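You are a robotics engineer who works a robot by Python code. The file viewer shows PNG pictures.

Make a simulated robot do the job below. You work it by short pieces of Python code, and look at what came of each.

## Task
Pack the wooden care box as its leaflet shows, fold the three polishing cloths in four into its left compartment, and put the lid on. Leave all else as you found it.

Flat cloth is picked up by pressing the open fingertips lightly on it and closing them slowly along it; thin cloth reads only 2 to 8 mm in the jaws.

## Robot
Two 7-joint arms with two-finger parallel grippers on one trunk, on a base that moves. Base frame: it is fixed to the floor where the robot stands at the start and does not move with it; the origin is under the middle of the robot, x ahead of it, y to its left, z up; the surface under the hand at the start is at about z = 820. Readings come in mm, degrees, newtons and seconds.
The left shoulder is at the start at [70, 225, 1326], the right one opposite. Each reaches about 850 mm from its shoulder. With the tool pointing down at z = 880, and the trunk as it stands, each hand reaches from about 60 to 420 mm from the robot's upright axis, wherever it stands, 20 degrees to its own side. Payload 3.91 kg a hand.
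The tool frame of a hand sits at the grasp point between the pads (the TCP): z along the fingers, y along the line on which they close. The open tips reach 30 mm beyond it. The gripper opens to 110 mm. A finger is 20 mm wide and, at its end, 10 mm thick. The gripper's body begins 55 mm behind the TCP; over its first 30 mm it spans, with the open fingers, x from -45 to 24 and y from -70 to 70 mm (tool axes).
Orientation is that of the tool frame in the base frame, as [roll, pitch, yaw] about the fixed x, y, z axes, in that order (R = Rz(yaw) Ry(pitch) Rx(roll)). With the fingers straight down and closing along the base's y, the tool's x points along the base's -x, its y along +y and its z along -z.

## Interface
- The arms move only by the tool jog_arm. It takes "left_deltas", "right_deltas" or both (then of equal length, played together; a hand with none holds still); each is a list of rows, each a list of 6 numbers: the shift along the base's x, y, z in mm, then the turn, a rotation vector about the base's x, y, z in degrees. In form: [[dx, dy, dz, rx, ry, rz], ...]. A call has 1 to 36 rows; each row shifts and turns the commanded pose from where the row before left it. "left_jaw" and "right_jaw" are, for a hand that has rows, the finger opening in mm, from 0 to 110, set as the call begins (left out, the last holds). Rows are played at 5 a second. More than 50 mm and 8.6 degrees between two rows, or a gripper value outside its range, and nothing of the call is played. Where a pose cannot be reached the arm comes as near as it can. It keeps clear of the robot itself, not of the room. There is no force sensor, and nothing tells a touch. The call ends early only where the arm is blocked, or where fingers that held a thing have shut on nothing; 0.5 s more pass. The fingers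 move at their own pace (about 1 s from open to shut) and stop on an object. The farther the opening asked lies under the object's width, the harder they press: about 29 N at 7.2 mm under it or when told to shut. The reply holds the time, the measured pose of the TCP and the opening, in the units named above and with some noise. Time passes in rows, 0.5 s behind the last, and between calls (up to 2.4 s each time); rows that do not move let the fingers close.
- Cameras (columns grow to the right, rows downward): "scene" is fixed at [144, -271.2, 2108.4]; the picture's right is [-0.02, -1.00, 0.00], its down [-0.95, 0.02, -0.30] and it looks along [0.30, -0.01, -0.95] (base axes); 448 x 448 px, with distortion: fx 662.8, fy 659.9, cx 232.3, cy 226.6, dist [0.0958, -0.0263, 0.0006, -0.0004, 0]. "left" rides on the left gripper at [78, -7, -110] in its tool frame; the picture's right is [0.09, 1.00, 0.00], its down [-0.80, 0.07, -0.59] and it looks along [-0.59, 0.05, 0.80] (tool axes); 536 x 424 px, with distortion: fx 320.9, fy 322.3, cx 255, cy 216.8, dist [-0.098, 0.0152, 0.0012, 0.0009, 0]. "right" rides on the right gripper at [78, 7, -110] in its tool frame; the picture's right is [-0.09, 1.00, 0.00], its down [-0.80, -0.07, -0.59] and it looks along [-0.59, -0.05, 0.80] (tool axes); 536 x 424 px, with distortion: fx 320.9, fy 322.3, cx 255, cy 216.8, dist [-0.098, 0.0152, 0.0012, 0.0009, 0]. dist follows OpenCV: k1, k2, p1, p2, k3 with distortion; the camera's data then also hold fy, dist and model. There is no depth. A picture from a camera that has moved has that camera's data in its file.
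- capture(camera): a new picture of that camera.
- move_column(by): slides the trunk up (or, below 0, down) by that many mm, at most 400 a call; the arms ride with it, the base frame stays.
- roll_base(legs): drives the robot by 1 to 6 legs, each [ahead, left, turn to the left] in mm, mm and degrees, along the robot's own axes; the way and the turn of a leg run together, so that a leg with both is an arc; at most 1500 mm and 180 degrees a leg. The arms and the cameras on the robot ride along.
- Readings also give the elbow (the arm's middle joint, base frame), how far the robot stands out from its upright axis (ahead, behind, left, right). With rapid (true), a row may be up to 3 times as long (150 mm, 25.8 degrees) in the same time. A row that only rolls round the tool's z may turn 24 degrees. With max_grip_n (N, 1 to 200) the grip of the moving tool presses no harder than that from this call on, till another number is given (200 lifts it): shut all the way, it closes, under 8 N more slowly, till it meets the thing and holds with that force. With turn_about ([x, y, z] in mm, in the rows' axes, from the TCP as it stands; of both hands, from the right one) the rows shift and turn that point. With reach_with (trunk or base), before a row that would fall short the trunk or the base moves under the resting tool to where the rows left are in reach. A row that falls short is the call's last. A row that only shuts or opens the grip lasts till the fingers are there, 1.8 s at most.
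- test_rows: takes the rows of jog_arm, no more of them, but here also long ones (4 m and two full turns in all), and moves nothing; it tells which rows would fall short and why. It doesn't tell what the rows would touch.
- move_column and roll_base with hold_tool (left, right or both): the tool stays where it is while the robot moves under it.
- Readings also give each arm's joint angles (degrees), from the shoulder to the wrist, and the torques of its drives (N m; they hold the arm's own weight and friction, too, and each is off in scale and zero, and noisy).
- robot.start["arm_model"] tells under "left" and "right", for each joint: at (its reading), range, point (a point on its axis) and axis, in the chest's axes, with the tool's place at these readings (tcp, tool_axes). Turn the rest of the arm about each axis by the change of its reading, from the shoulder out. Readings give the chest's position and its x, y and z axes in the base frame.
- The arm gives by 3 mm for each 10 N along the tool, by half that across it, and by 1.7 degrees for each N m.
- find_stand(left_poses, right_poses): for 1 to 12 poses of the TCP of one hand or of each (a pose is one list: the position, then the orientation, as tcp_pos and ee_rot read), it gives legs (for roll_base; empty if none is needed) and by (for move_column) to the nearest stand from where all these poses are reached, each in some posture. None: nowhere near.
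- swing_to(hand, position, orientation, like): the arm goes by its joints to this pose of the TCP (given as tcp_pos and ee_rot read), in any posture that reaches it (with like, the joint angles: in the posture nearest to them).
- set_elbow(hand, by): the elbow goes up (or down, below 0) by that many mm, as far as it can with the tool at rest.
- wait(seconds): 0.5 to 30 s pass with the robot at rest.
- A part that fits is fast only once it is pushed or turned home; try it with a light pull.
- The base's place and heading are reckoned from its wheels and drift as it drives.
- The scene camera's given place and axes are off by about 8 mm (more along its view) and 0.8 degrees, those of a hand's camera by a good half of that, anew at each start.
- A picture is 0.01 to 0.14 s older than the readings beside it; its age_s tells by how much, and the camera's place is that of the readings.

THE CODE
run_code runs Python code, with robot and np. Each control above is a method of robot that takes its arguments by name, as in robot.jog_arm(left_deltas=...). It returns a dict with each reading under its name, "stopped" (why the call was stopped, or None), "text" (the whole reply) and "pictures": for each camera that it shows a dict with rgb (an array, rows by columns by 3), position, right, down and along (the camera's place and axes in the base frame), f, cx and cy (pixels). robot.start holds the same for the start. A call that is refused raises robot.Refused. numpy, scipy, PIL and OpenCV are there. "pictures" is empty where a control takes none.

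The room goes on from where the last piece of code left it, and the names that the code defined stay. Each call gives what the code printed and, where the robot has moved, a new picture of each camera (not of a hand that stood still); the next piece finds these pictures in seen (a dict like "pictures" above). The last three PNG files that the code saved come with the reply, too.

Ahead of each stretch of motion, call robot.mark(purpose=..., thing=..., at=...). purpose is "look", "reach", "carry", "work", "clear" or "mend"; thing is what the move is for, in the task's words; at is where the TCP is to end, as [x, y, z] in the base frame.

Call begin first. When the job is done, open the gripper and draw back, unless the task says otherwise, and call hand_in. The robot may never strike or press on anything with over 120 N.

Request:
begin()

```text
The code runs in /workdir/runs/start0.
time_s: 0.0
left_tcp_pos: [441.6, -42.8, 945.3]
left_ee_rot: [179.9, -0.1, 180.0]
left_opening: 109.9
left_joint angles: [17.4, -6.3, -42.6, 90.3, 22.9, -108.6, 20.7]
left_joint torques: [10.52, -6.85, 1.17, 8.01, -0.01, 0.02, 0.02]
left_elbow: [173.0, 179.0, 1047.0]
right_tcp_pos: [343.3, -509.2, 1074.7]
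right_ee_rot: [179.9, -0.1, 179.9]
right_opening: 109.9
right_joint angles: [7.8, 115.9, -27.0, 109.7, -64.1, 18.0, 106.0]
right_joint torques: [6.81, 14.16, 5.93, -2.58, -0.13, 0.06, -0.05]
right_elbow: [71.0, -499.0, 1450.0]
trunk travel left (down, up): [-821.0, 119.0]
robot x, y, heading: [3.9, 3.0, 0.2]
stands out: [490.0, 260.0, 280.0, 580.0]
chest position: [3.8, -3.3, 1325.9]
chest axes: [[1.0, 0.0, -0.0029], [0.0, 1.0, 0.0025], [0.0029, -0.0025, 1.0]]
at 0 s; pictures: scene, right, left
```

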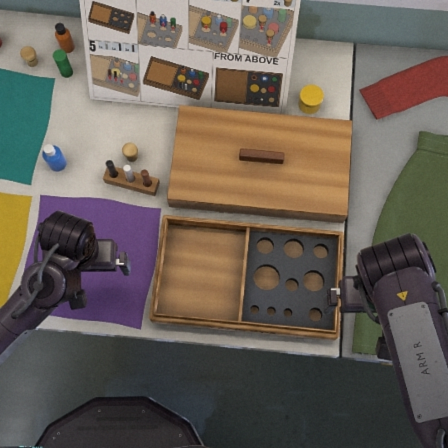

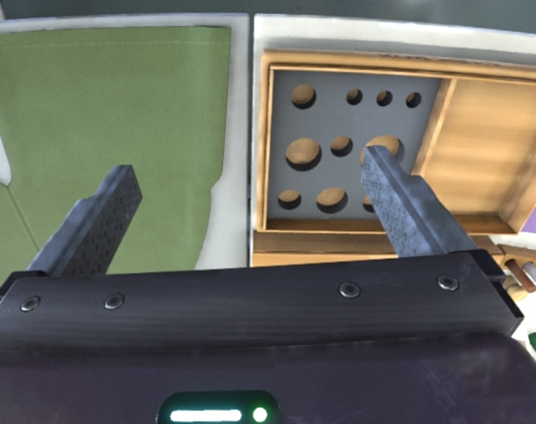

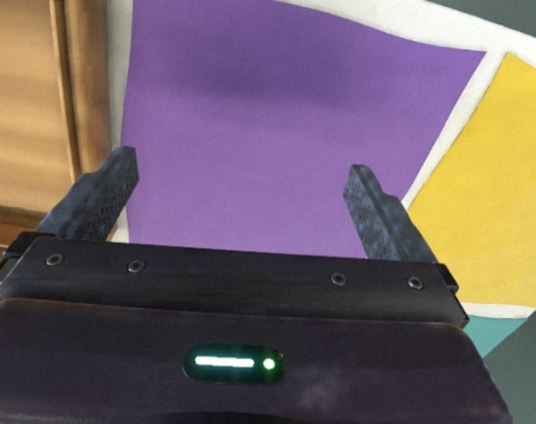

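```python
from PIL import Image
import cv2, os
print(os.getcwd())
print(robot.start.keys())
for k,v in robot.start['pictures'].items():
    print(k,{a:(b.shape if a=='rgb' else b) for a,b in v.items()})
print(robot.start['arm_model'])
print(robot.start['text'])
im=robot.start['pictures']['scene']['rgb']
Image.fromarray(im).resize((1344,1344),Image.LANCZOS).save('s.png')
Image.fromarray(im[0:115,75:305]).resize((1380,690),Image.LANCZOS).save('leaf.png')
print([m for m in dir(robot) if not m.startswith('_')])
```

```text
/workdir/runs/start0
dict_keys(['stopped', 'text', 'time_s', 'left_tcp_pos', 'left_ee_rot', 'left_opening', 'left_joint angles', 'left_joint torques', 'left_elbow', 'right_tcp_pos', 'right_ee_rot', 'right_opening', 'right_joint angles', 'right_joint torques', 'right_elbow', 'trunk travel left (down, up)', 'robot x, y, heading', 'stands out', 'chest position', 'chest axes', 'pictures', 'arm_model'])
scene {'position': array([ 144. , -271.2, 2108.4]), 'right': array([-0.0163, -0.9999,  0.    ]), 'down': array([-0.9524,  0.0155, -0.3046]), 'along': array([ 0.3046, -0.005 , -0.9525]), 'f': 662.8, 'cx': 232.3, 'cy': 226.6, 'fy': 659.9, 'dist': array([ 0.0958, -0.0263,  0.0006, -0.0004,  0.    ]), 'model': 'radial', 'age_s': 0.118, 'rgb': (448, 448, 3)}
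right {'position': array([ 266. , -502.1, 1184.6]), 'right': array([0.0894, 0.996 , 0.0018]), 'down': array([ 0.8018, -0.073 ,  0.5932]), 'along': array([ 0.5909, -0.0517, -0.8051]), 'f': 320.9, 'cx': 255.0, 'cy': 216.8, 'fy': 322.3, 'dist': array([-0.098 ,  0.0152,  0.0012,  0.0009,  0.    ]), 'model': 'radial', 'age_s': 0.039, 'rgb': (424, 536, 3)}
left {'position': array([ 363.5,  -50.2, 1054.7]), 'right': array([-0.0882,  0.9961,  0.0022]), 'down': array([0.8014, 0.0696, 0.594 ]), 'along': array([ 0.5916,  0.0543, -0.8044]), 'f': 320.9, 'cx': 255.0, 'cy': 216.8, 'fy': 322.3, 'dist': array([-0.098 ,  0.0152,  0.0012,  0.0009,  0.    ]), 'model': 'radial', 'age_s': 0.038, 'rgb': (424, 536, 3)}
{'left': {'at': [17.36, -6.32, -42.57, 90.33, 22.87, -108.63, 20.72], 'range': [[-66.0, 170.0], [-23.0, 147.0], [-147.0, 147.0], [2.0, 144.0], [-84.0, 84.0], [-115.0, 115.0], [-172.0, 172.0]], 'point': [[66.2, 158.3, 0.0], [66.2, 228.3, -0.2], [93.1, 218.2, -85.5], [169.6, 181.1, -278.5], [368.9, -12.4, -212.0], [435.3, -37.4, -187.6], [435.6, -37.6, -242.6]], 'axis': [[0.0, -1.0, 0.0025], [0.9536, 0.0007, 0.3012], [-0.2994, 0.1124, 0.9475], [-0.6695, -0.7323, -0.1246], [-0.3032, 0.1163, 0.9458], [-0.3533, -0.9355, 0.0017], [-0.0047, 0.0036, 1.0]], 'slides': [False, False, False, False, False, False, False], 'tcp': [436.2, -38.1, -377.6], 'tool_axes': [[-1.0, -0.0006, -0.0047], [-0.0006, 1.0, -0.0036], [0.0047, -0.0036, -1.0]]}, 'right': {'at': [7.79, 115.88, -27.04, 109.72, -64.15, 18.04, 106.0], 'range': [[-66.0, 170.0], [-23.0, 147.0], [-147.0, 147.0], [2.0, 144.0], [-84.0, 84.0], [-115.0, 115.0], [-172.0, 172.0]], 'point': [[66.2, -151.7, 0.8], [66.2, -221.7, 0.9], [60.7, -302.6, 40.0], [66.8, -495.3, 125.7], [329.7, -480.6, 14.7], [336.4, -503.2, -56.5], [336.6, -503.4, -111.5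]], 'axis': [[0.0, -1.0, 0.0025], [-0.9904, -0.0003, -0.1384], [-0.0604, -0.8986, 0.4346], [0.3393, 0.391, 0.8556], [0.2599, -0.9131, 0.3142], [0.9615, 0.2746, 0.0029], [0.0041, -0.0038, -1.0]], 'slides': [False, False, False, False, False, False, False], 'tcp': [337.1, -503.9, -246.5], 'tool_axes': [[-1.0, 0.0011, -0.0041], [0.0011, 1.0, -0.0038], [0.0041, -0.0038, -1.0]]}}
time_s: 0.0
left_tcp_pos: [441.6, -42.8, 945.3]
left_ee_rot: [179.9, -0.1, 180.0]
left_opening: 109.9
left_joint angles: [17.4, -6.3, -42.6, 90.3, 22.9, -108.6, 20.7]
left_joint torques: [10.52, -6.85, 1.17, 8.01, -0.01, 0.02, 0.02]
left_elbow: [173.0, 179.0, 1047.0]
right_tcp_pos: [343.3, -509.2, 1074.7]
right_ee_rot: [179.9, -0.1, 179.9]
right_opening: 109.9
right_joint angles: [7.8, 115.9, -27.0, 109.7, -64.1, 18.0, 106.0]
right_joint torques: [6.81, 14.16, 5.93, -2.58, -0.13, 0.06, -0.05]
right_elbow: [71.0, -499.0, 1450.0]
trunk travel left (down, up): [-821.0, 119.0]
robot x, y, heading: [3.9, 3.0, 0.2]
stands out: [490.0, 260.0, 280.0, 580.0]
chest position: [3.8, -3.3, 1325.9]
chest axes: [[1.0, 0.0, -0.0029], [0.0, 1.0, 0.0025], [0.0029, -0.0025, 1.0]]
['Refused', 'start']
at 0 s; pictures: s.png, leaf.png
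```

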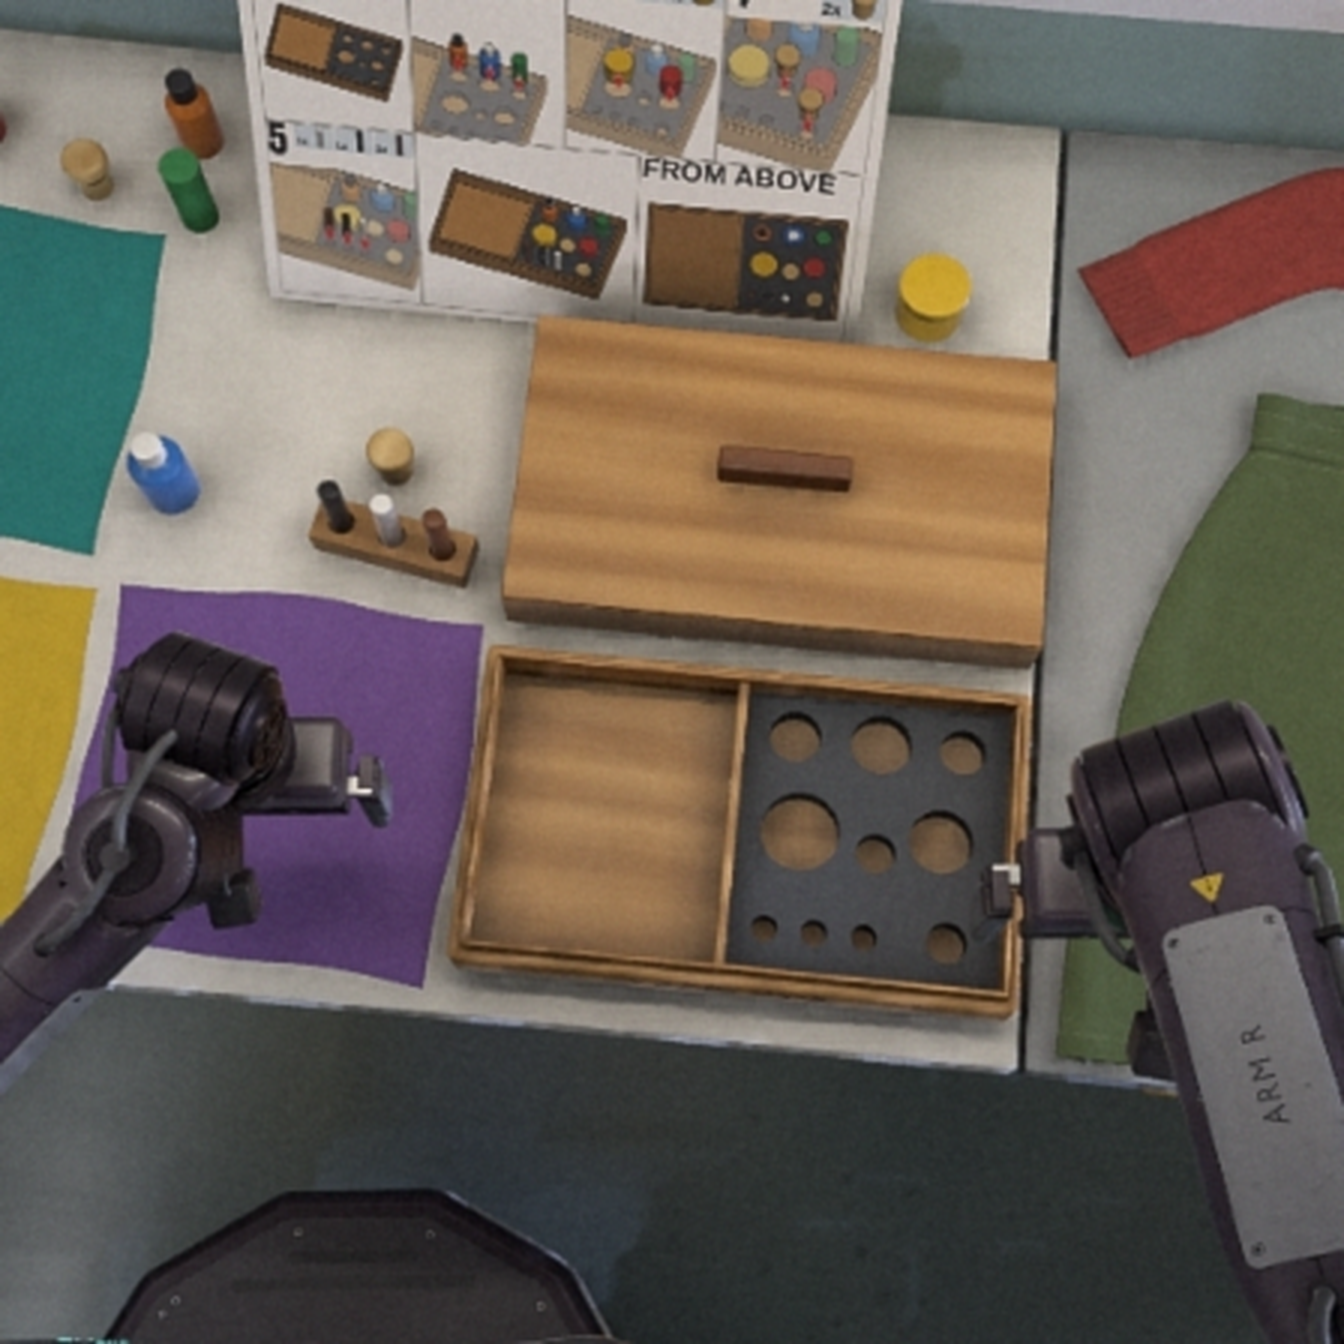

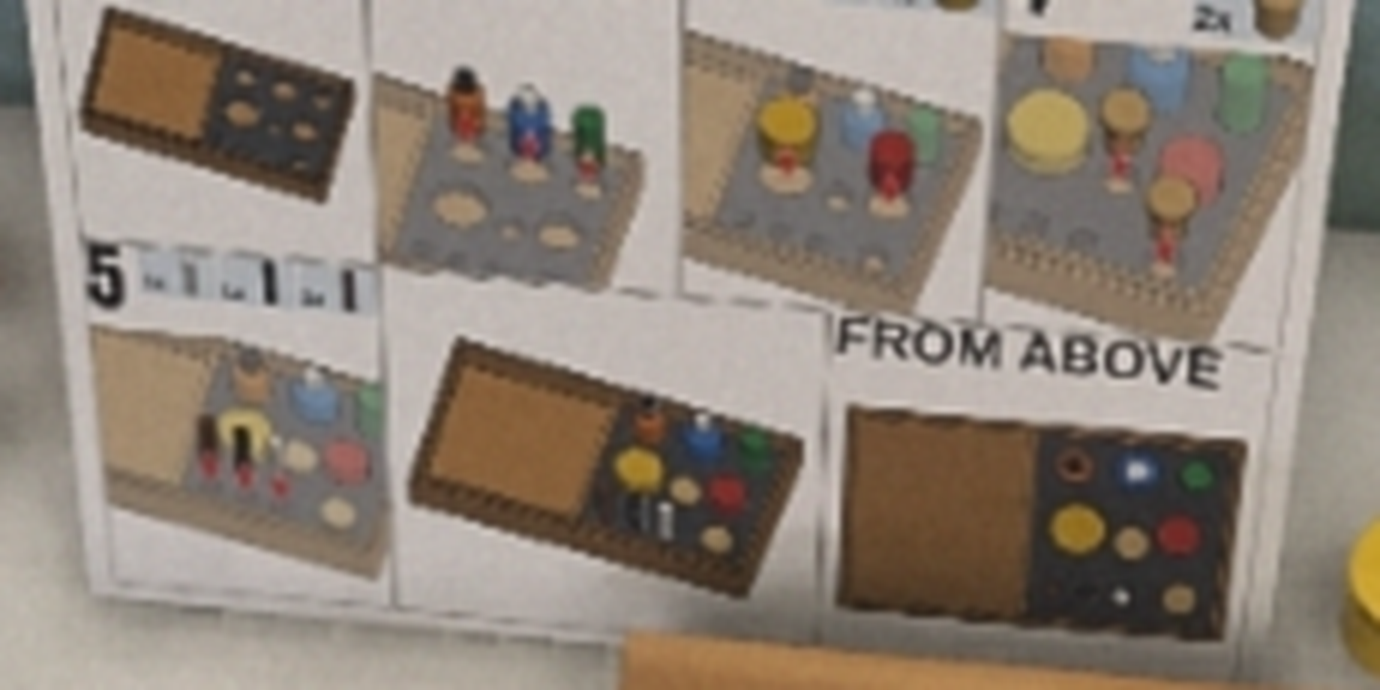

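```python
from scipy.spatial.transform import Rotation as Rot
np.set_printoptions(precision=1,suppress=True,linewidth=150)
def Kmat(p): return np.array([[p['f'],0,p['cx']],[0,p['fy'],p['cy']],[0,0,1.]])
def Rc(p): return np.array([p['right'],p['down'],p['along']]).T
def ray(p,uv):
    uv=np.array(uv,float).reshape(-1,1,2)
    n=cv2.undistortPointsIter(uv,Kmat(p),np.array(p['dist'],float),None,None,(3,50,1e-9)).reshape(-1,2)
    d=np.c_[n,np.ones(len(n))]@Rc(p).T
    return d/np.linalg.norm(d,axis=1)[:,None]
def onz(p,uv,z):
    d=ray(p,uv); o=np.array(p['position'])
    r=o+d*((z-o[2])/d[:,2])[:,None]
    return r[0] if np.ndim(uv)==1 else r
def proj(p,X):
    X1=np.array(X,float).reshape(-1,3)
    c=(X1-np.array(p['position']))@Rc(p)
    uv,_=cv2.projectPoints(c.reshape(-1,1,3),np.zeros(3),np.zeros(3),Kmat(p),np.array(p['dist'],float))
    uv=uv.reshape(-1,2)
    return uv[0] if np.ndim(X)==1 else uv
def tri(obs):
    A=np.zeros((3,3));b=np.zeros(3)
    for p,uv in obs:
        d=ray(p,uv)[0];M=np.eye(3)-np.outer(d,d);A+=M;b+=M@np.array(p['position'])
    X=np.linalg.solve(A,b)
    return X,[np.round(proj(p,X)-np.array(uv),1) for p,uv in obs]
def cap(cam,n=1):
    ps=[robot.capture(camera=cam)['pictures'][cam] for i in range(n)]
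    p=dict(ps[-1]); 
    p['rgb']=np.mean([q['rgb'].astype(float) for q in ps],0).round().astype(np.uint8)
    return p
def crop(p,x0,y0,x1,y1,s,name,grid=10,pts=None):
    im=Image.fromarray(p['rgb'][y0:y1,x0:x1]).resize(((x1-x0)*s,(y1-y0)*s),Image.BICUBIC)
    a=np.array(im).copy()
    if grid:
        for x in range((x0//grid+1)*grid,x1,grid):
            X=int((x-x0+.5)*s); cv2.line(a,(X,0),(X,8),(255,255,0),1)
            if (x//grid)%2==0: cv2.putText(a,str(x),(X-12,22),0,.4,(255,0,0),1)
        for y in range((y0//grid+1)*grid,y1,grid):
            Y=int((y-y0+.5)*s); cv2.line(a,(0,Y),(8,Y),(255,255,0),1)
            if (y//grid)%2==0: cv2.putText(a,str(y),(10,Y+4),0,.4,(255,0,0),1)
    if pts is not None:
        for u,v in np.array(pts).reshape(-1,2):
            cv2.circle(a,(int((u-x0+.5)*s),int((v-y0+.5)*s)),2,(255,0,255),-1)
    Image.fromarray(a).save(name)
S0=cap('scene',10)
crop(S0,75,0,305,115,6,'leaf.png',0)
crop(S0,0,0,200,220,6,'a.png')
crop(S0,140,70,370,350,5,'b.png')
```

```text
at 0 s; pictures: leaf.png, a.png, b.png
```

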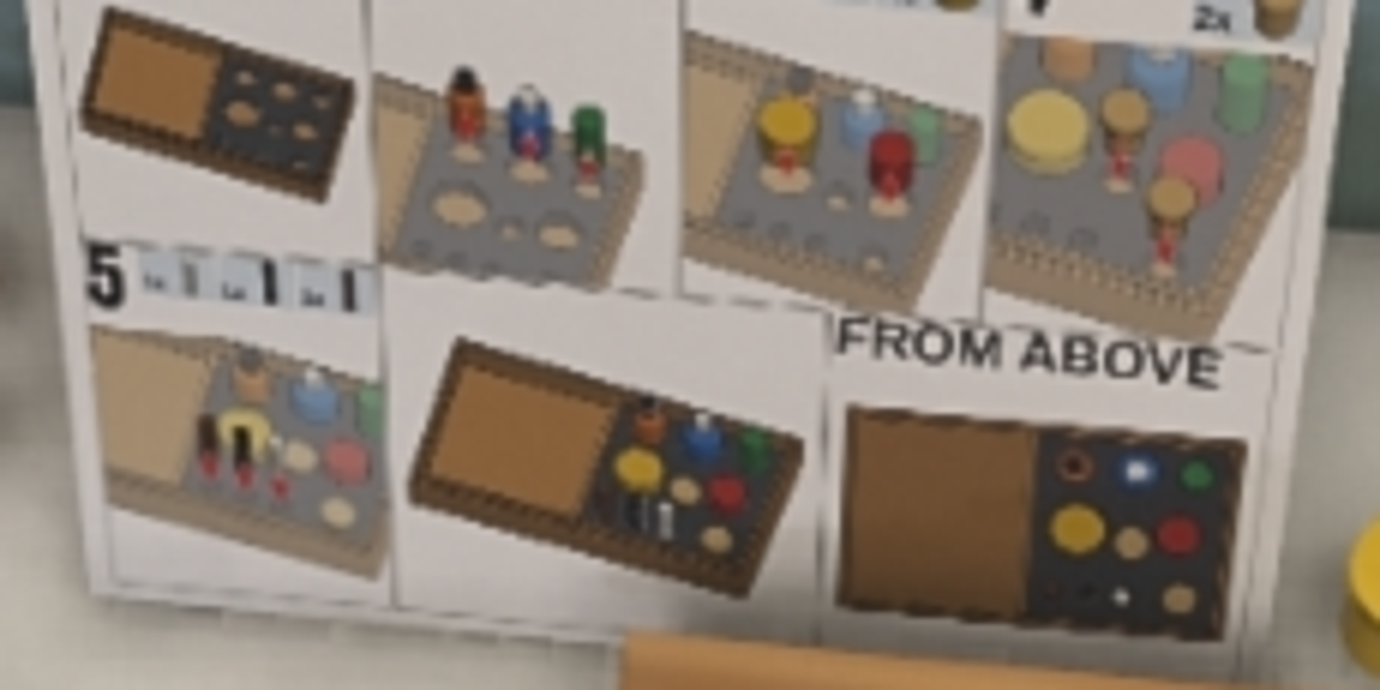

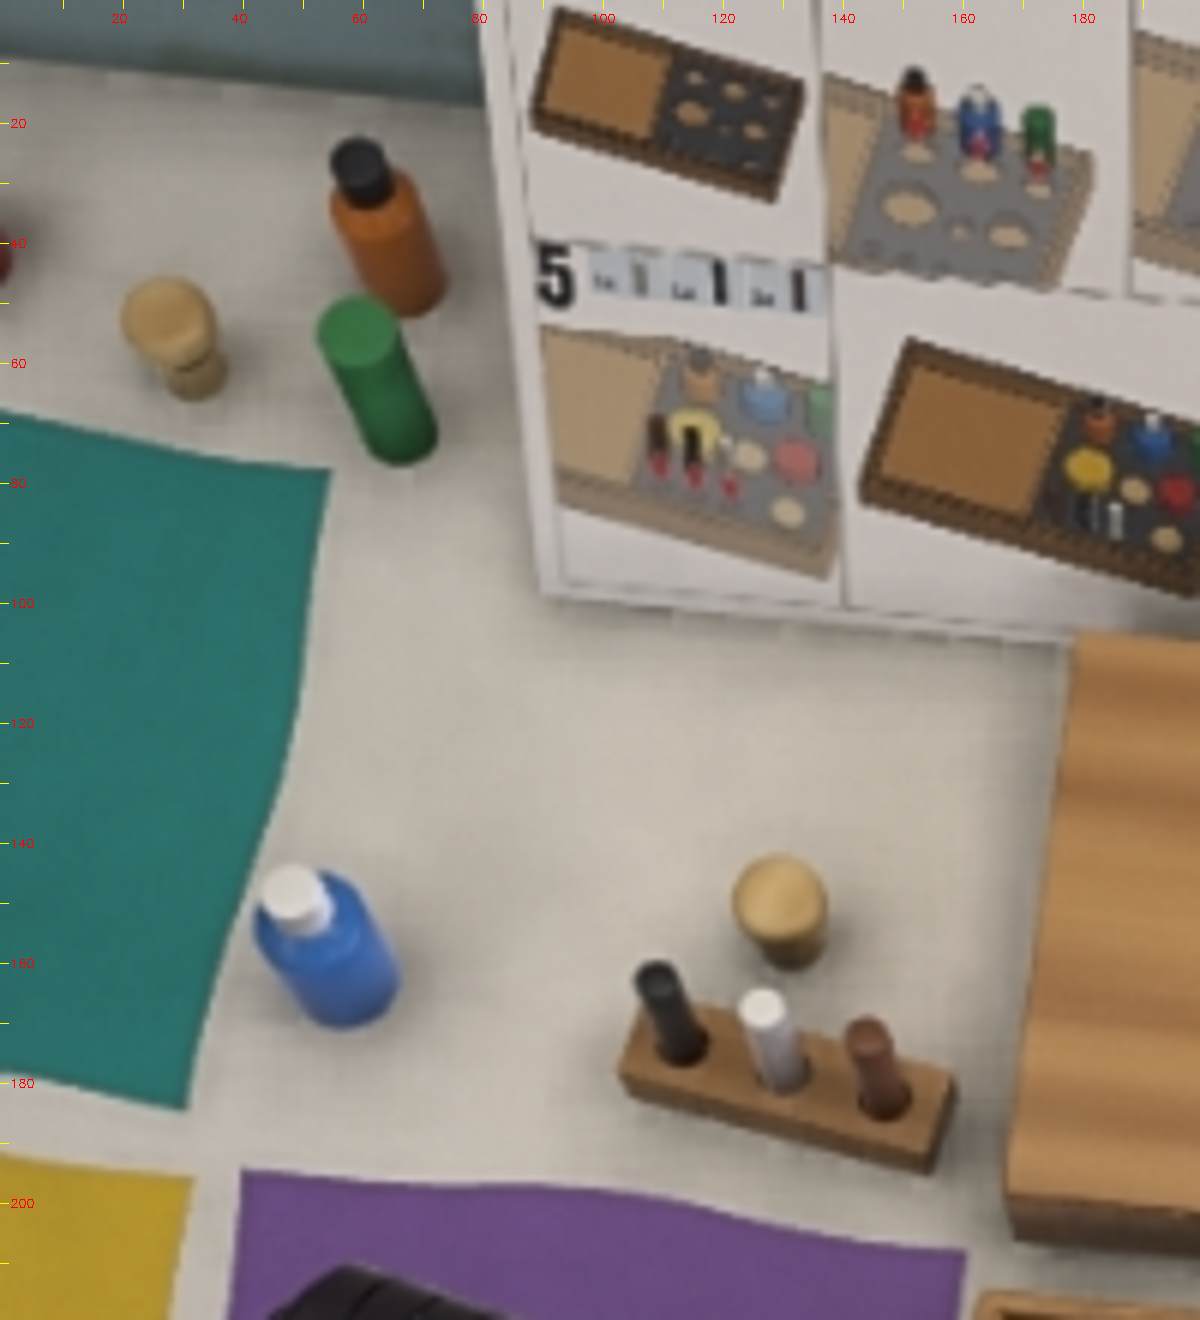

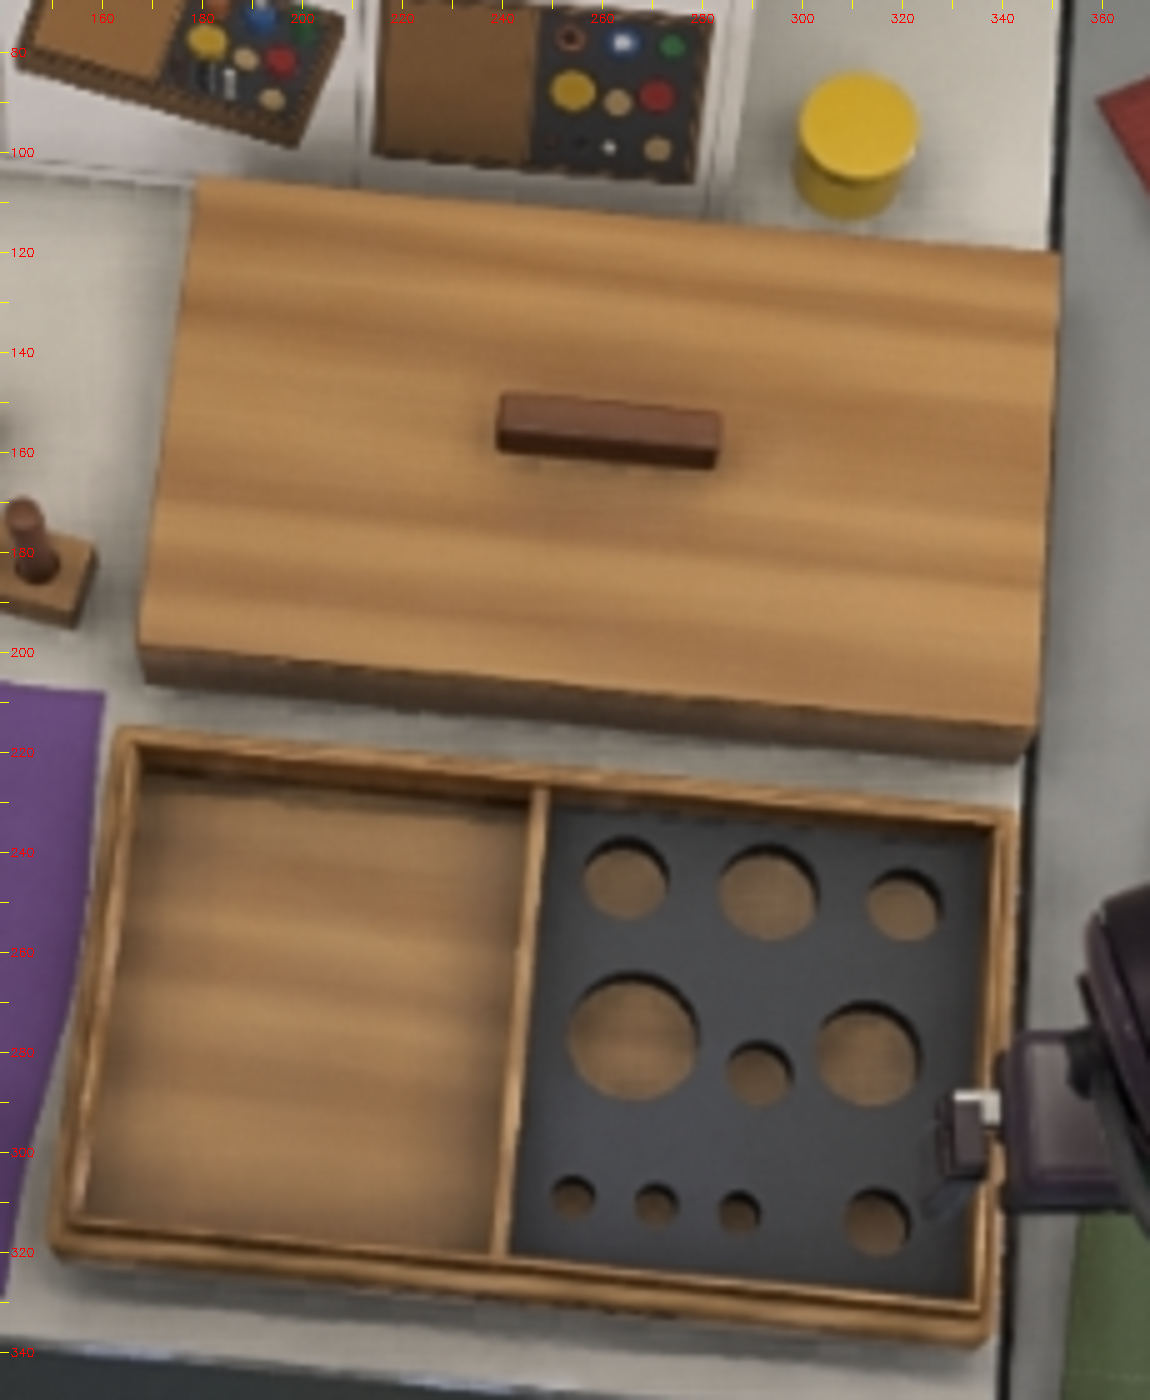

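```python
R0=cap('right',6); L0=cap('left',6)
pts={'orange base':(67,46),'green base':(66,71),'blue base':(57,162),'knobA base':(32,61),'knobB base':(131,156),'red base':(-6,40),'yellow base':(309.5,103),
'stick blk':(113,176),'purple TL':(40,194),'purple TR':(160.5,208),'purple BR':(141,329),'yellow TR':(32,196),'teal BR':(31,184),'teal TR':(54.5,77.5),
'leaf BL':(89.5,98),'leaf BR':(285,112),'table front L':(40,329),'table front R':(340,357),'table back':(0,9),'table back R':(353,43),'lid FL':(168.5,206),'lid FR':(343,222),'box FL':(150,322),'box FR':(337,339)}
for k,v in pts.items(): print(k,onz(S0,v,820))
crop(R0,240,30,536,280,4,'a.png')
crop(L0,0,0,536,424,2,'b.png')
```

```text
orange base [982.4  79.9 820. ]
green base [920.  79. 820.]
blue base [704.5  86.1 820. ]
knobA base [945.  153.6 820. ]
knobB base [716.3 -67.2 820. ]
red base [997.6 239.  820. ]
yellow base [ 835.  -449.4  820. ]
stick blk [671.3 -31.2 820. ]
purple TL [633.2 116.3 820. ]
purple TR [ 598.8 -131.   820. ]
purple BR [349.9 -97.8 820. ]
yellow TR [629.  132.1 820. ]
teal BR [655.6 136.1 820. ]
teal TR [904.2 102.9 820. ]
leaf BL [853.8  25.5 820. ]
leaf BR [ 814.4 -395.7  820. ]
table front L [354.2  95.6 820. ]
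table front R [ 290.3 -479.2  820. ]
table back [1076.7  232.   820. ]
table back R [ 980.9 -552.6  820. ]
lid FL [ 602.9 -147.3  820. ]
lid FR [ 562.3 -504.   820. ]
box FL [ 363.1 -114.8  820. ]
box FR [ 324.5 -475.9  820. ]
at 0 s; pictures: a.png, b.png
```

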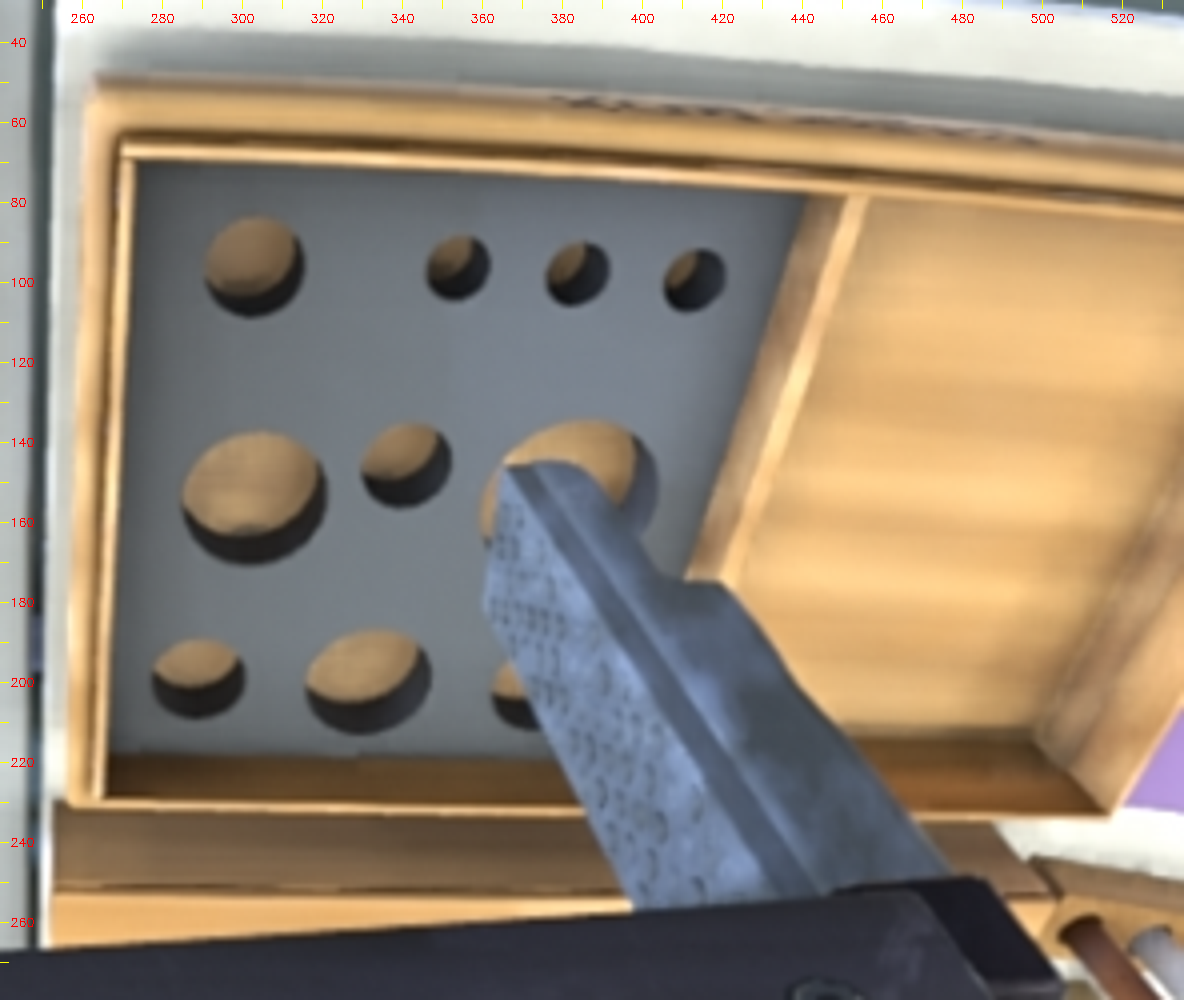

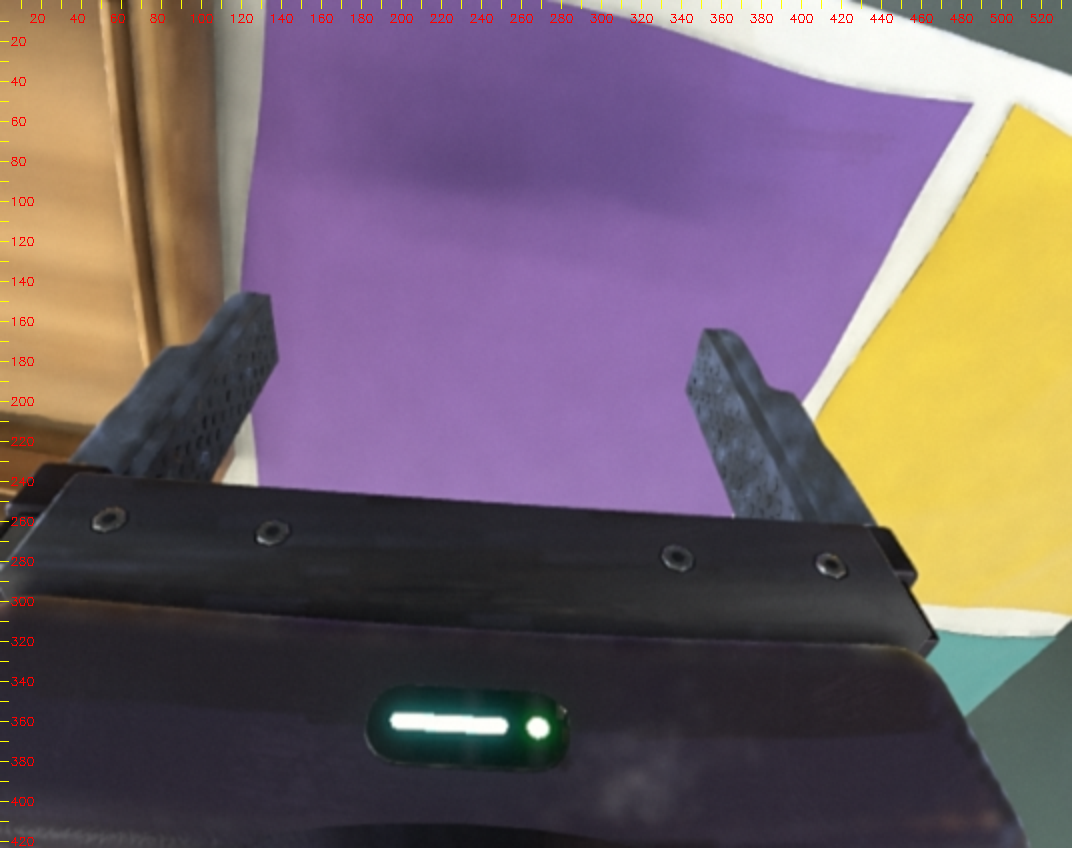

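```python
for k,v in {'purple FL':(486,50),'yellow FR':(507,51),'yellow far':(530,305),'teal a':(528,317),'teal b':(484,355),'tbl front a':(430,3),'tbl front b':(535,38),'edge':(500,400)}.items(): print(k,onz(L0,v,820))
import time
def tool_rpy(R): return Rot.from_matrix(R).as_euler('xyz',degrees=True)
def Rtool(yaw=0,tilt=0,roll=0):
    # yaw: heading of the hand about z; tilt: fingers lean forward (to the heading) ; camera on near side
    R0_=np.array([[-1,0,0],[0,1,0],[0,0,-1.]])
    return Rot.from_euler('z',yaw,degrees=True).as_matrix()@Rot.from_euler('y',-tilt,degrees=True).as_matrix()@R0_@Rot.from_euler('z',roll,degrees=True).as_matrix()
def pose(p,R): return [float(x) for x in p]+[float(x) for x in tool_rpy(R)]
for nm,p in [('orange',(982,80,880)),('red',(1000,240,860)),('green',(920,79,880)),('blue',(704,86,880)),('box',(500,-330,880))]:
    for t in (0,30,45,60,75):
        try:
            r=robot.find_stand(left_poses=[pose(p,Rtool(0,t))])
            print(nm,t,r['text'].replace('\n',' | ')[:200])
        except Exception as e: print(nm,t,e)
```

```text
purple FL [378.4 113.2 820. ]
yellow FR [376.6 129.3 820. ]
yellow far [642.9 323.6 820. ]
teal a [666.9 337.4 820. ]
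teal b [757.6 324.  820. ]
tbl front a [356.8  62.5 820. ]
tbl front b [365.3 146.  820. ]
edge [911.8 451.  820. ]
orange 0 legs: [[375.0, 75.0, 0.0], [0.0, 0.0, -15.0]] | by: -200.0
orange 30 legs: [[300.0, -75.0, 0.0]] | by: -200.0
orange 45 legs: [[300.0, -75.0, 0.0]] | by: -100.0
orange 60 legs: [[300.0, -75.0, 0.0]] | by: -100.0
orange 75 legs: [[300.0, -75.0, 0.0]] | by: -100.0
red 0 legs: [[375.0, 75.0, 0.0], [0.0, 0.0, -15.0]] | by: -100.0
red 30 legs: [[375.0, 0.0, 0.0]] | by: -100.0
red 45 legs: [[300.0, 0.0, 0.0]] | by: -200.0
red 60 legs: [[300.0, 0.0, 0.0]] | by: -200.0
red 75 legs: [[300.0, 0.0, 0.0]] | by: -200.0
green 0 legs: [[300.0, -75.0, 0.0], [0.0, 0.0, -15.0]] | by: -100.0
green 30 legs: [[300.0, 0.0, 0.0]] | by: -100.0
green 45 legs: [[300.0, -75.0, 0.0]] | by: 0.0
green 60 legs: [[225.0, -75.0, 0.0]] | by: -100.0
green 75 legs: [[225.0, 0.0, 0.0]] | by: -200.0
blue 0 legs: [[225.0, 0.0, 0.0]] | by: 0.0
blue 30 legs: [[75.0, 0.0, 0.0]] | by: -100.0
blue 45 legs: [] | by: -200.0
blue 60 legs: [] | by: -200.0
blue 75 legs: [] | by: -200.0
box 0 legs: [[150.0, -225.0, 0.0]] | by: 0.0
box 30 legs: [[150.0, -150.0, 0.0]] | by: 0.0
box 45 legs: [[75.0, -150.0, 0.0]] | by: -100.0
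box 60 legs: [[75.0, -150.0, 0.0]] | by: -100.0
box 75 legs: [[0.0, -150.0, 0.0]] | by: -200.0
at 0 s; pictures: scene
```

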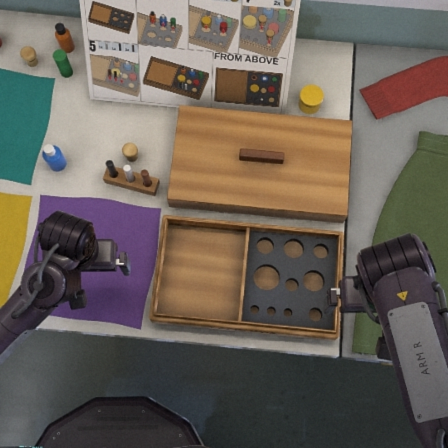

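```python
from scipy.optimize import least_squares
AM=robot.start['arm_model']
def rodr(a,t):
    K=np.array([[0,-a[2],a[1]],[a[2],0,-a[0]],[-a[1],a[0],0]])
    return np.eye(3)+np.sin(t)*K+(1-np.cos(t))*K@K
_M={h:dict(at=np.array(AM[h]['at']),pt=np.array(AM[h]['point']),ax=np.array(AM[h]['axis'])/np.linalg.norm(AM[h]['axis'],axis=1)[:,None],tcp=np.array(AM[h]['tcp']),R=np.array(AM[h]['tool_axes']).T,rg=np.array(AM[h]['range'])) for h in AM}
def fk(h,q,full=False):
    m=_M[h];R=np.eye(3);t=np.zeros(3);P=[];A=[]
    for i in range(7):
        P.append(R@m['pt'][i]+t);A.append(R@m['ax'][i])
        Ri=rodr(m['ax'][i],np.radians(q[i]-m['at'][i]));ti=m['pt'][i]-Ri@m['pt'][i]
        t=R@ti+t;R=R@Ri
    if full: return R@m['tcp']+t,R@m['R'],np.array(P),np.array(A)
    return R@m['tcp']+t,R@m['R']
def ik1(h,p,R,q0,margin=3,it=80):
    m=_M[h];q=np.array(q0,float);lo=m['rg'][:,0]+margin;hi=m['rg'][:,1]-margin
    q=np.clip(q,lo,hi)
    for k in range(it):
        pp,RR,P,A=fk(h,q,True)
        e=np.r_[p-pp,200*Rot.from_matrix(R@RR.T).as_rotvec()]
        if np.linalg.norm(e)<.3: break
        J=np.vstack([np.cross(A,pp-P).T,200*A.T])
        free=np.ones(7,bool)
        for _ in range(3):
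            Jf=J*free
            dq=Jf.T@np.linalg.solve(Jf@Jf.T+200*np.eye(6),e)
            bad=((q<=lo+1e-6)&(dq<0))|((q>=hi-1e-6)&(dq>0))
            if not bad.any():break
            free&=~bad
        dq=np.degrees(dq);s=np.abs(dq).max()
        if s>20:dq*=20/s
        q=np.clip(q+dq,lo,hi)
    return q,np.linalg.norm(e)
rng=np.random.default_rng(0)
def ik(h,p,R,n=8,q0=None):
    m=_M[h];out=[]
    seeds=([q0] if q0 is not None else [])+[m['at']]+[rng.uniform(m['rg'][:,0]*.6,m['rg'][:,1]*.7) for i in range(n)]
    for s in seeds:
        q,e=ik1(h,np.array(p,float),R,s)
        if e<1: return q
    return None
for q in ([0,0,0,0,0,0,0],):
    p,R,P,A=fk('left',q,True);print(p);print(R);print(P);print(np.round(A,2))
t0=time.time()
for tilt in (0,20,40,60,80):
    row=[]
    for dz in (-450,-350,-250,-150,-50):
        best=None
        for x in range(920,380,-20):
            if ik('left',[x,228,dz],Rtool(0,tilt),n=3) is not None: best=x;break
        row.append(best)
    print(tilt,row,round(time.time()-t0))
```

```text
[  68.8  226.2 -850.1]
[[-1. -0.  0.]
 [-0.  1. -0.]
 [-0. -0. -1.]]
[[  66.2  158.3    0. ]
 [  66.2  228.3   -0.2]
 [  66.4  228.1  -90.2]
 [  87.1  227.6 -300.1]
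 [  67.9  226.9 -585.1]
 [  68.2  226.7 -660.1]
 [  68.4  226.6 -715.1]]
[[ 0. -1.  0.]
 [ 1. -0.  0.]
 [-0.  0.  1.]
 [ 0. -1.  0.]
 [ 1.  0.  0.]
 [-0. -1.  0.]
 [-0.  0.  1.]]
0 [660, 700, 720, 720, 700] 10
20 [720, 760, 780, 780, 780] 14
40 [760, 800, 840, 840, 840] 16
60 [780, 840, 860, 880, 880] 18
80 [760, 820, 860, 900, 900] 19
at 0 s; pictures: none, as the robot has not moved
```

```python
from scipy.spatial.transform import Slerp
ST=dict(robot.start); LOG=[]
def upd(r):
    for k,v in r.items():
        if k not in('pictures','text'): ST[k]=v
    LOG.append({k:v for k,v in r.items() if k!='pictures'})
    return r
def cur(h): return np.array(ST[h+'_tcp_pos'],float),Rot.from_euler('xyz',ST[h+'_ee_rot'],degrees=True).as_matrix()
CMD={h:cur(h) for h in('left','right')}
def dense(start,wps,blend=30,v=45,w=7.5):
    # wps: list of (p,R[,v[,blend]]); returns dense samples and their cost in rows
    P=[np.array(start[0],float)]+[np.array(x[0],float) for x in wps]
    Rs=[start[1]]
    for x in wps: Rs.append(Rs[-1] if x[1] is None else x[1])
    V=[x[2] if len(x)>2 and x[2] else v for x in wps]
    B=[x[3] if len(x)>3 else blend for x in wps]
    n=len(wps);sl=Slerp(np.arange(n+1),Rot.from_matrix(np.array(Rs)))
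    u=np.linspace(0,n,n*100+1);k=np.minimum(u.astype(int),n-1);f=u-k
    Pa=np.array(P);pos=Pa[k]+(Pa[k+1]-Pa[k])*f[:,None]
    L=np.linalg.norm(np.diff(Pa,axis=0),axis=1)
    for i in range(1,n):
        b=B[i-1]
        if b<=0 or L[i-1]<1 or L[i]<1: continue
        a0=min(b/L[i-1],.5);a1=min(b/L[i],.5)
        A=Pa[i]+(Pa[i-1]-Pa[i])*a0;C=Pa[i]+(Pa[i+1]-Pa[i])*a1
        m=(u>=i-a0)&(u<=i+a1);uu=u[m]
        t=np.where(uu<i,.5*(uu-(i-a0))/a0,.5+.5*(uu-i)/a1)[:,None]
        pos[m]=(1-t)**2*A+2*t*(1-t)*Pa[i]+t*t*C
    rot=sl(u)
    dp=np.linalg.norm(np.diff(pos,axis=0),axis=1);dr=np.degrees((rot[1:]*rot[:-1].inv()).magnitude())
    c=np.maximum(dp/np.array(V)[k[:-1]],dr/w)+1e-6
    return u,pos,sl,np.r_[0,np.cumsum(c)]
def prof(N,ramp):
    s=np.ones(N)
    for i in range(min(ramp,N//2)):
        s[i]=s[-1-i]=(i+1)/(ramp+1)
    return s
def nrows(T,ramp=2):
    N=1
    while prof(N,ramp).sum()<T*prof(N,ramp).max()-1e-6: N+=1
    return N
def sample(D,N,ramp=2):
    u,pos,sl,c=D;s=np.r_[0,np.cumsum(prof(N,ramp))];s=s/s[-1]*c[-1]
    uu=np.clip(np.interp(s,c,u),0,u[-1]);p=np.array([np.interp(uu,u,pos[:,j]) for j in range(3)]).T;r=sl(uu)
    return np.c_[np.diff(p,axis=0),np.degrees((r[1:]*r[:-1].inv()).as_rotvec())]
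def plan(left=None,right=None,v=45,w=7.5,blend=30,ramp=2,meas=False):
    D={h:dense(cur(h) if meas else CMD[h],x,blend,v,w) for h,x in(('left',left),('right',right)) if x}
    N=max(nrows(d[3][-1],ramp) for d in D.values())
    return {h:sample(d,N,ramp) for h,d in D.items()}
def test(rows):
    n=len(next(iter(rows.values())))
    a={h+'_deltas':np.round(r,3).tolist() for h,r in rows.items()}
    if n>36:
        a={}
        for h,r in rows.items():
            k=int(np.ceil(n/36));o=[]
            for i in range(0,n,k):
                R=Rot.identity()
                for x in r[i:i+k]: R=Rot.from_rotvec(np.radians(x[3:]))*R
                o.append(list(r[i:i+k,:3].sum(0))+list(np.degrees(R.as_rotvec())))
            a[h+'_deltas']=np.round(o,3).tolist()
    return robot.test_rows(**a)['text']
def show(hs=('left','right')):
    for h in hs: print(h,'tcp',ST[h+'_tcp_pos'],'rot',ST[h+'_ee_rot'],'open',ST[h+'_opening'],'elbow',ST[h+'_elbow'],'\n   q',ST[h+'_joint angles'],'cmd err',np.round(cur(h)[0]-CMD[h][0],1))
    print('t',ST['time_s'],'base',ST['robot x, y, heading'],'chest',ST['chest position'],'stopped',ST['stopped'])
def play(rows,jaw=None,**kw):
    n=len(next(iter(rows.values())));r=None
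    for i in range(0,n,36):
        a={h+'_deltas':np.round(x[i:i+36],3).tolist() for h,x in rows.items()}
        if jaw and i==0: a.update({h+'_jaw':float(j) for h,j in jaw.items()})
        r=upd(robot.jog_arm(**a,**kw))
        for h,x in rows.items():
            p,R=CMD[h]
            for d in x[i:i+36]: p=p+d[:3];R=Rot.from_rotvec(np.radians(d[3:])).as_matrix()@R
            CMD[h]=(p,R)
        if r['stopped']:
            print('STOPPED',r['text'])
            for h in rows: CMD[h]=cur(h)
            raise RuntimeError('stopped')
    return r
def sync():
    for h in CMD: CMD[h]=cur(h)
rows=plan(left=[((450,150,1200),Rtool(8,18))],right=[((130,-480,990),Rtool(30,0))])
print(len(rows['left']));print(test(rows))
```

```text
10
left hand would fall short: row 4, 5, 6, 7, 8, 9, 10 (row 4: joint 6 at its end (1 is at the shoulder); short by 41.0 mm and 2.0 degrees; another posture of the arm reaches the last pose; with reach_with the robot looks for a place from which the rows are in reach)
at 0 s; pictures: scene
```

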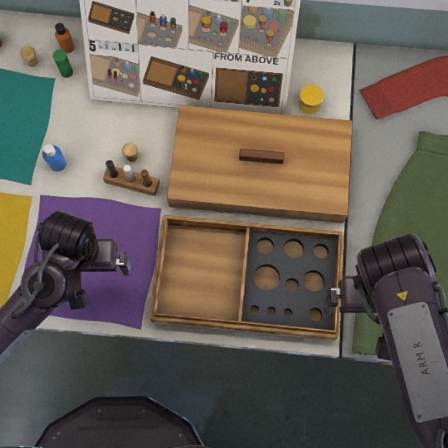

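```python
for p,yaw,t in [((480,150,1100),8,25),((480,150,1130),8,30),((500,180,1100),5,22),((480,150,1060),8,25),((500,150,1150),8,35)]:
    rows=plan(left=[(p,Rtool(yaw,t))],right=[((130,-480,990),Rtool(30,0))])
    print(p,t,test(rows))
```

```text
(480, 150, 1100) 25 left hand would fall short: row 7 (row 7: the arm would meet the robot's body; short by 9.0 mm and 1.0 degrees; another posture of the arm reaches the last pose; with reach_with the robot looks for a place from which the rows are in reach)
(480, 150, 1130) 30 every row is in reach
(500, 180, 1100) 22 left hand would fall short: row 6, 8, 9 (row 6: the arm would meet the robot's body; short by 30.0 mm and 2.0 degrees; another posture of the arm reaches the last pose; with reach_with the robot looks for a place from which the rows are in reach)
(480, 150, 1060) 25 every row is in reach
(500, 150, 1150) 35 every row is in reach
at 0 s; pictures: scene
```

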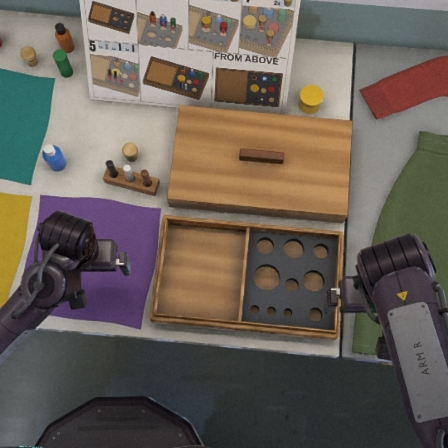

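```python
robot.mark(purpose='look',thing='parts on the table and room for the base under it',at=[480,150,1130])
rows=plan(left=[((480,150,1130),Rtool(8,30))],right=[((130,-480,990),Rtool(30,0))])
r=play(rows);show();print(ST['stands out'])
L1=cap('left',5);R1=cap('right',5);S1=cap('scene',8)
def up(p,name,s=2): Image.fromarray(p['rgb'][::-1,::-1]).resize((p['rgb'].shape[1]*s,p['rgb'].shape[0]*s),Image.BICUBIC).save(name)
up(L1,'a.png');up(R1,'b.png')
```

```text
left tcp [479.1, 150.3, 1130.7] rot [-180.0, 30.2, -171.7] open 109.9 elbow [165.0, 281.0, 1046.0] 
   q [15.1, 12.2, -21.4, 128.9, 4.9, -112.1, 26.4] cmd err [-0.9  0.3  0.7]
right tcp [128.7, -478.5, 990.5] rot [180.0, 0.1, -149.9] open 109.9 elbow [-1.0, -451.0, 1511.0] 
   q [21.6, 135.2, -83.7, 134.4, -25.8, 2.5, 63.7] cmd err [-1.3  1.5  0.5]
t 2.8 base [3.9, 3.0, 0.2] chest [2.5, -1.8, 1325.7] stopped None
[510.0, 260.0, 350.0, 540.0]
at 3 s; pictures: scene, right, left, a.png, b.png
```

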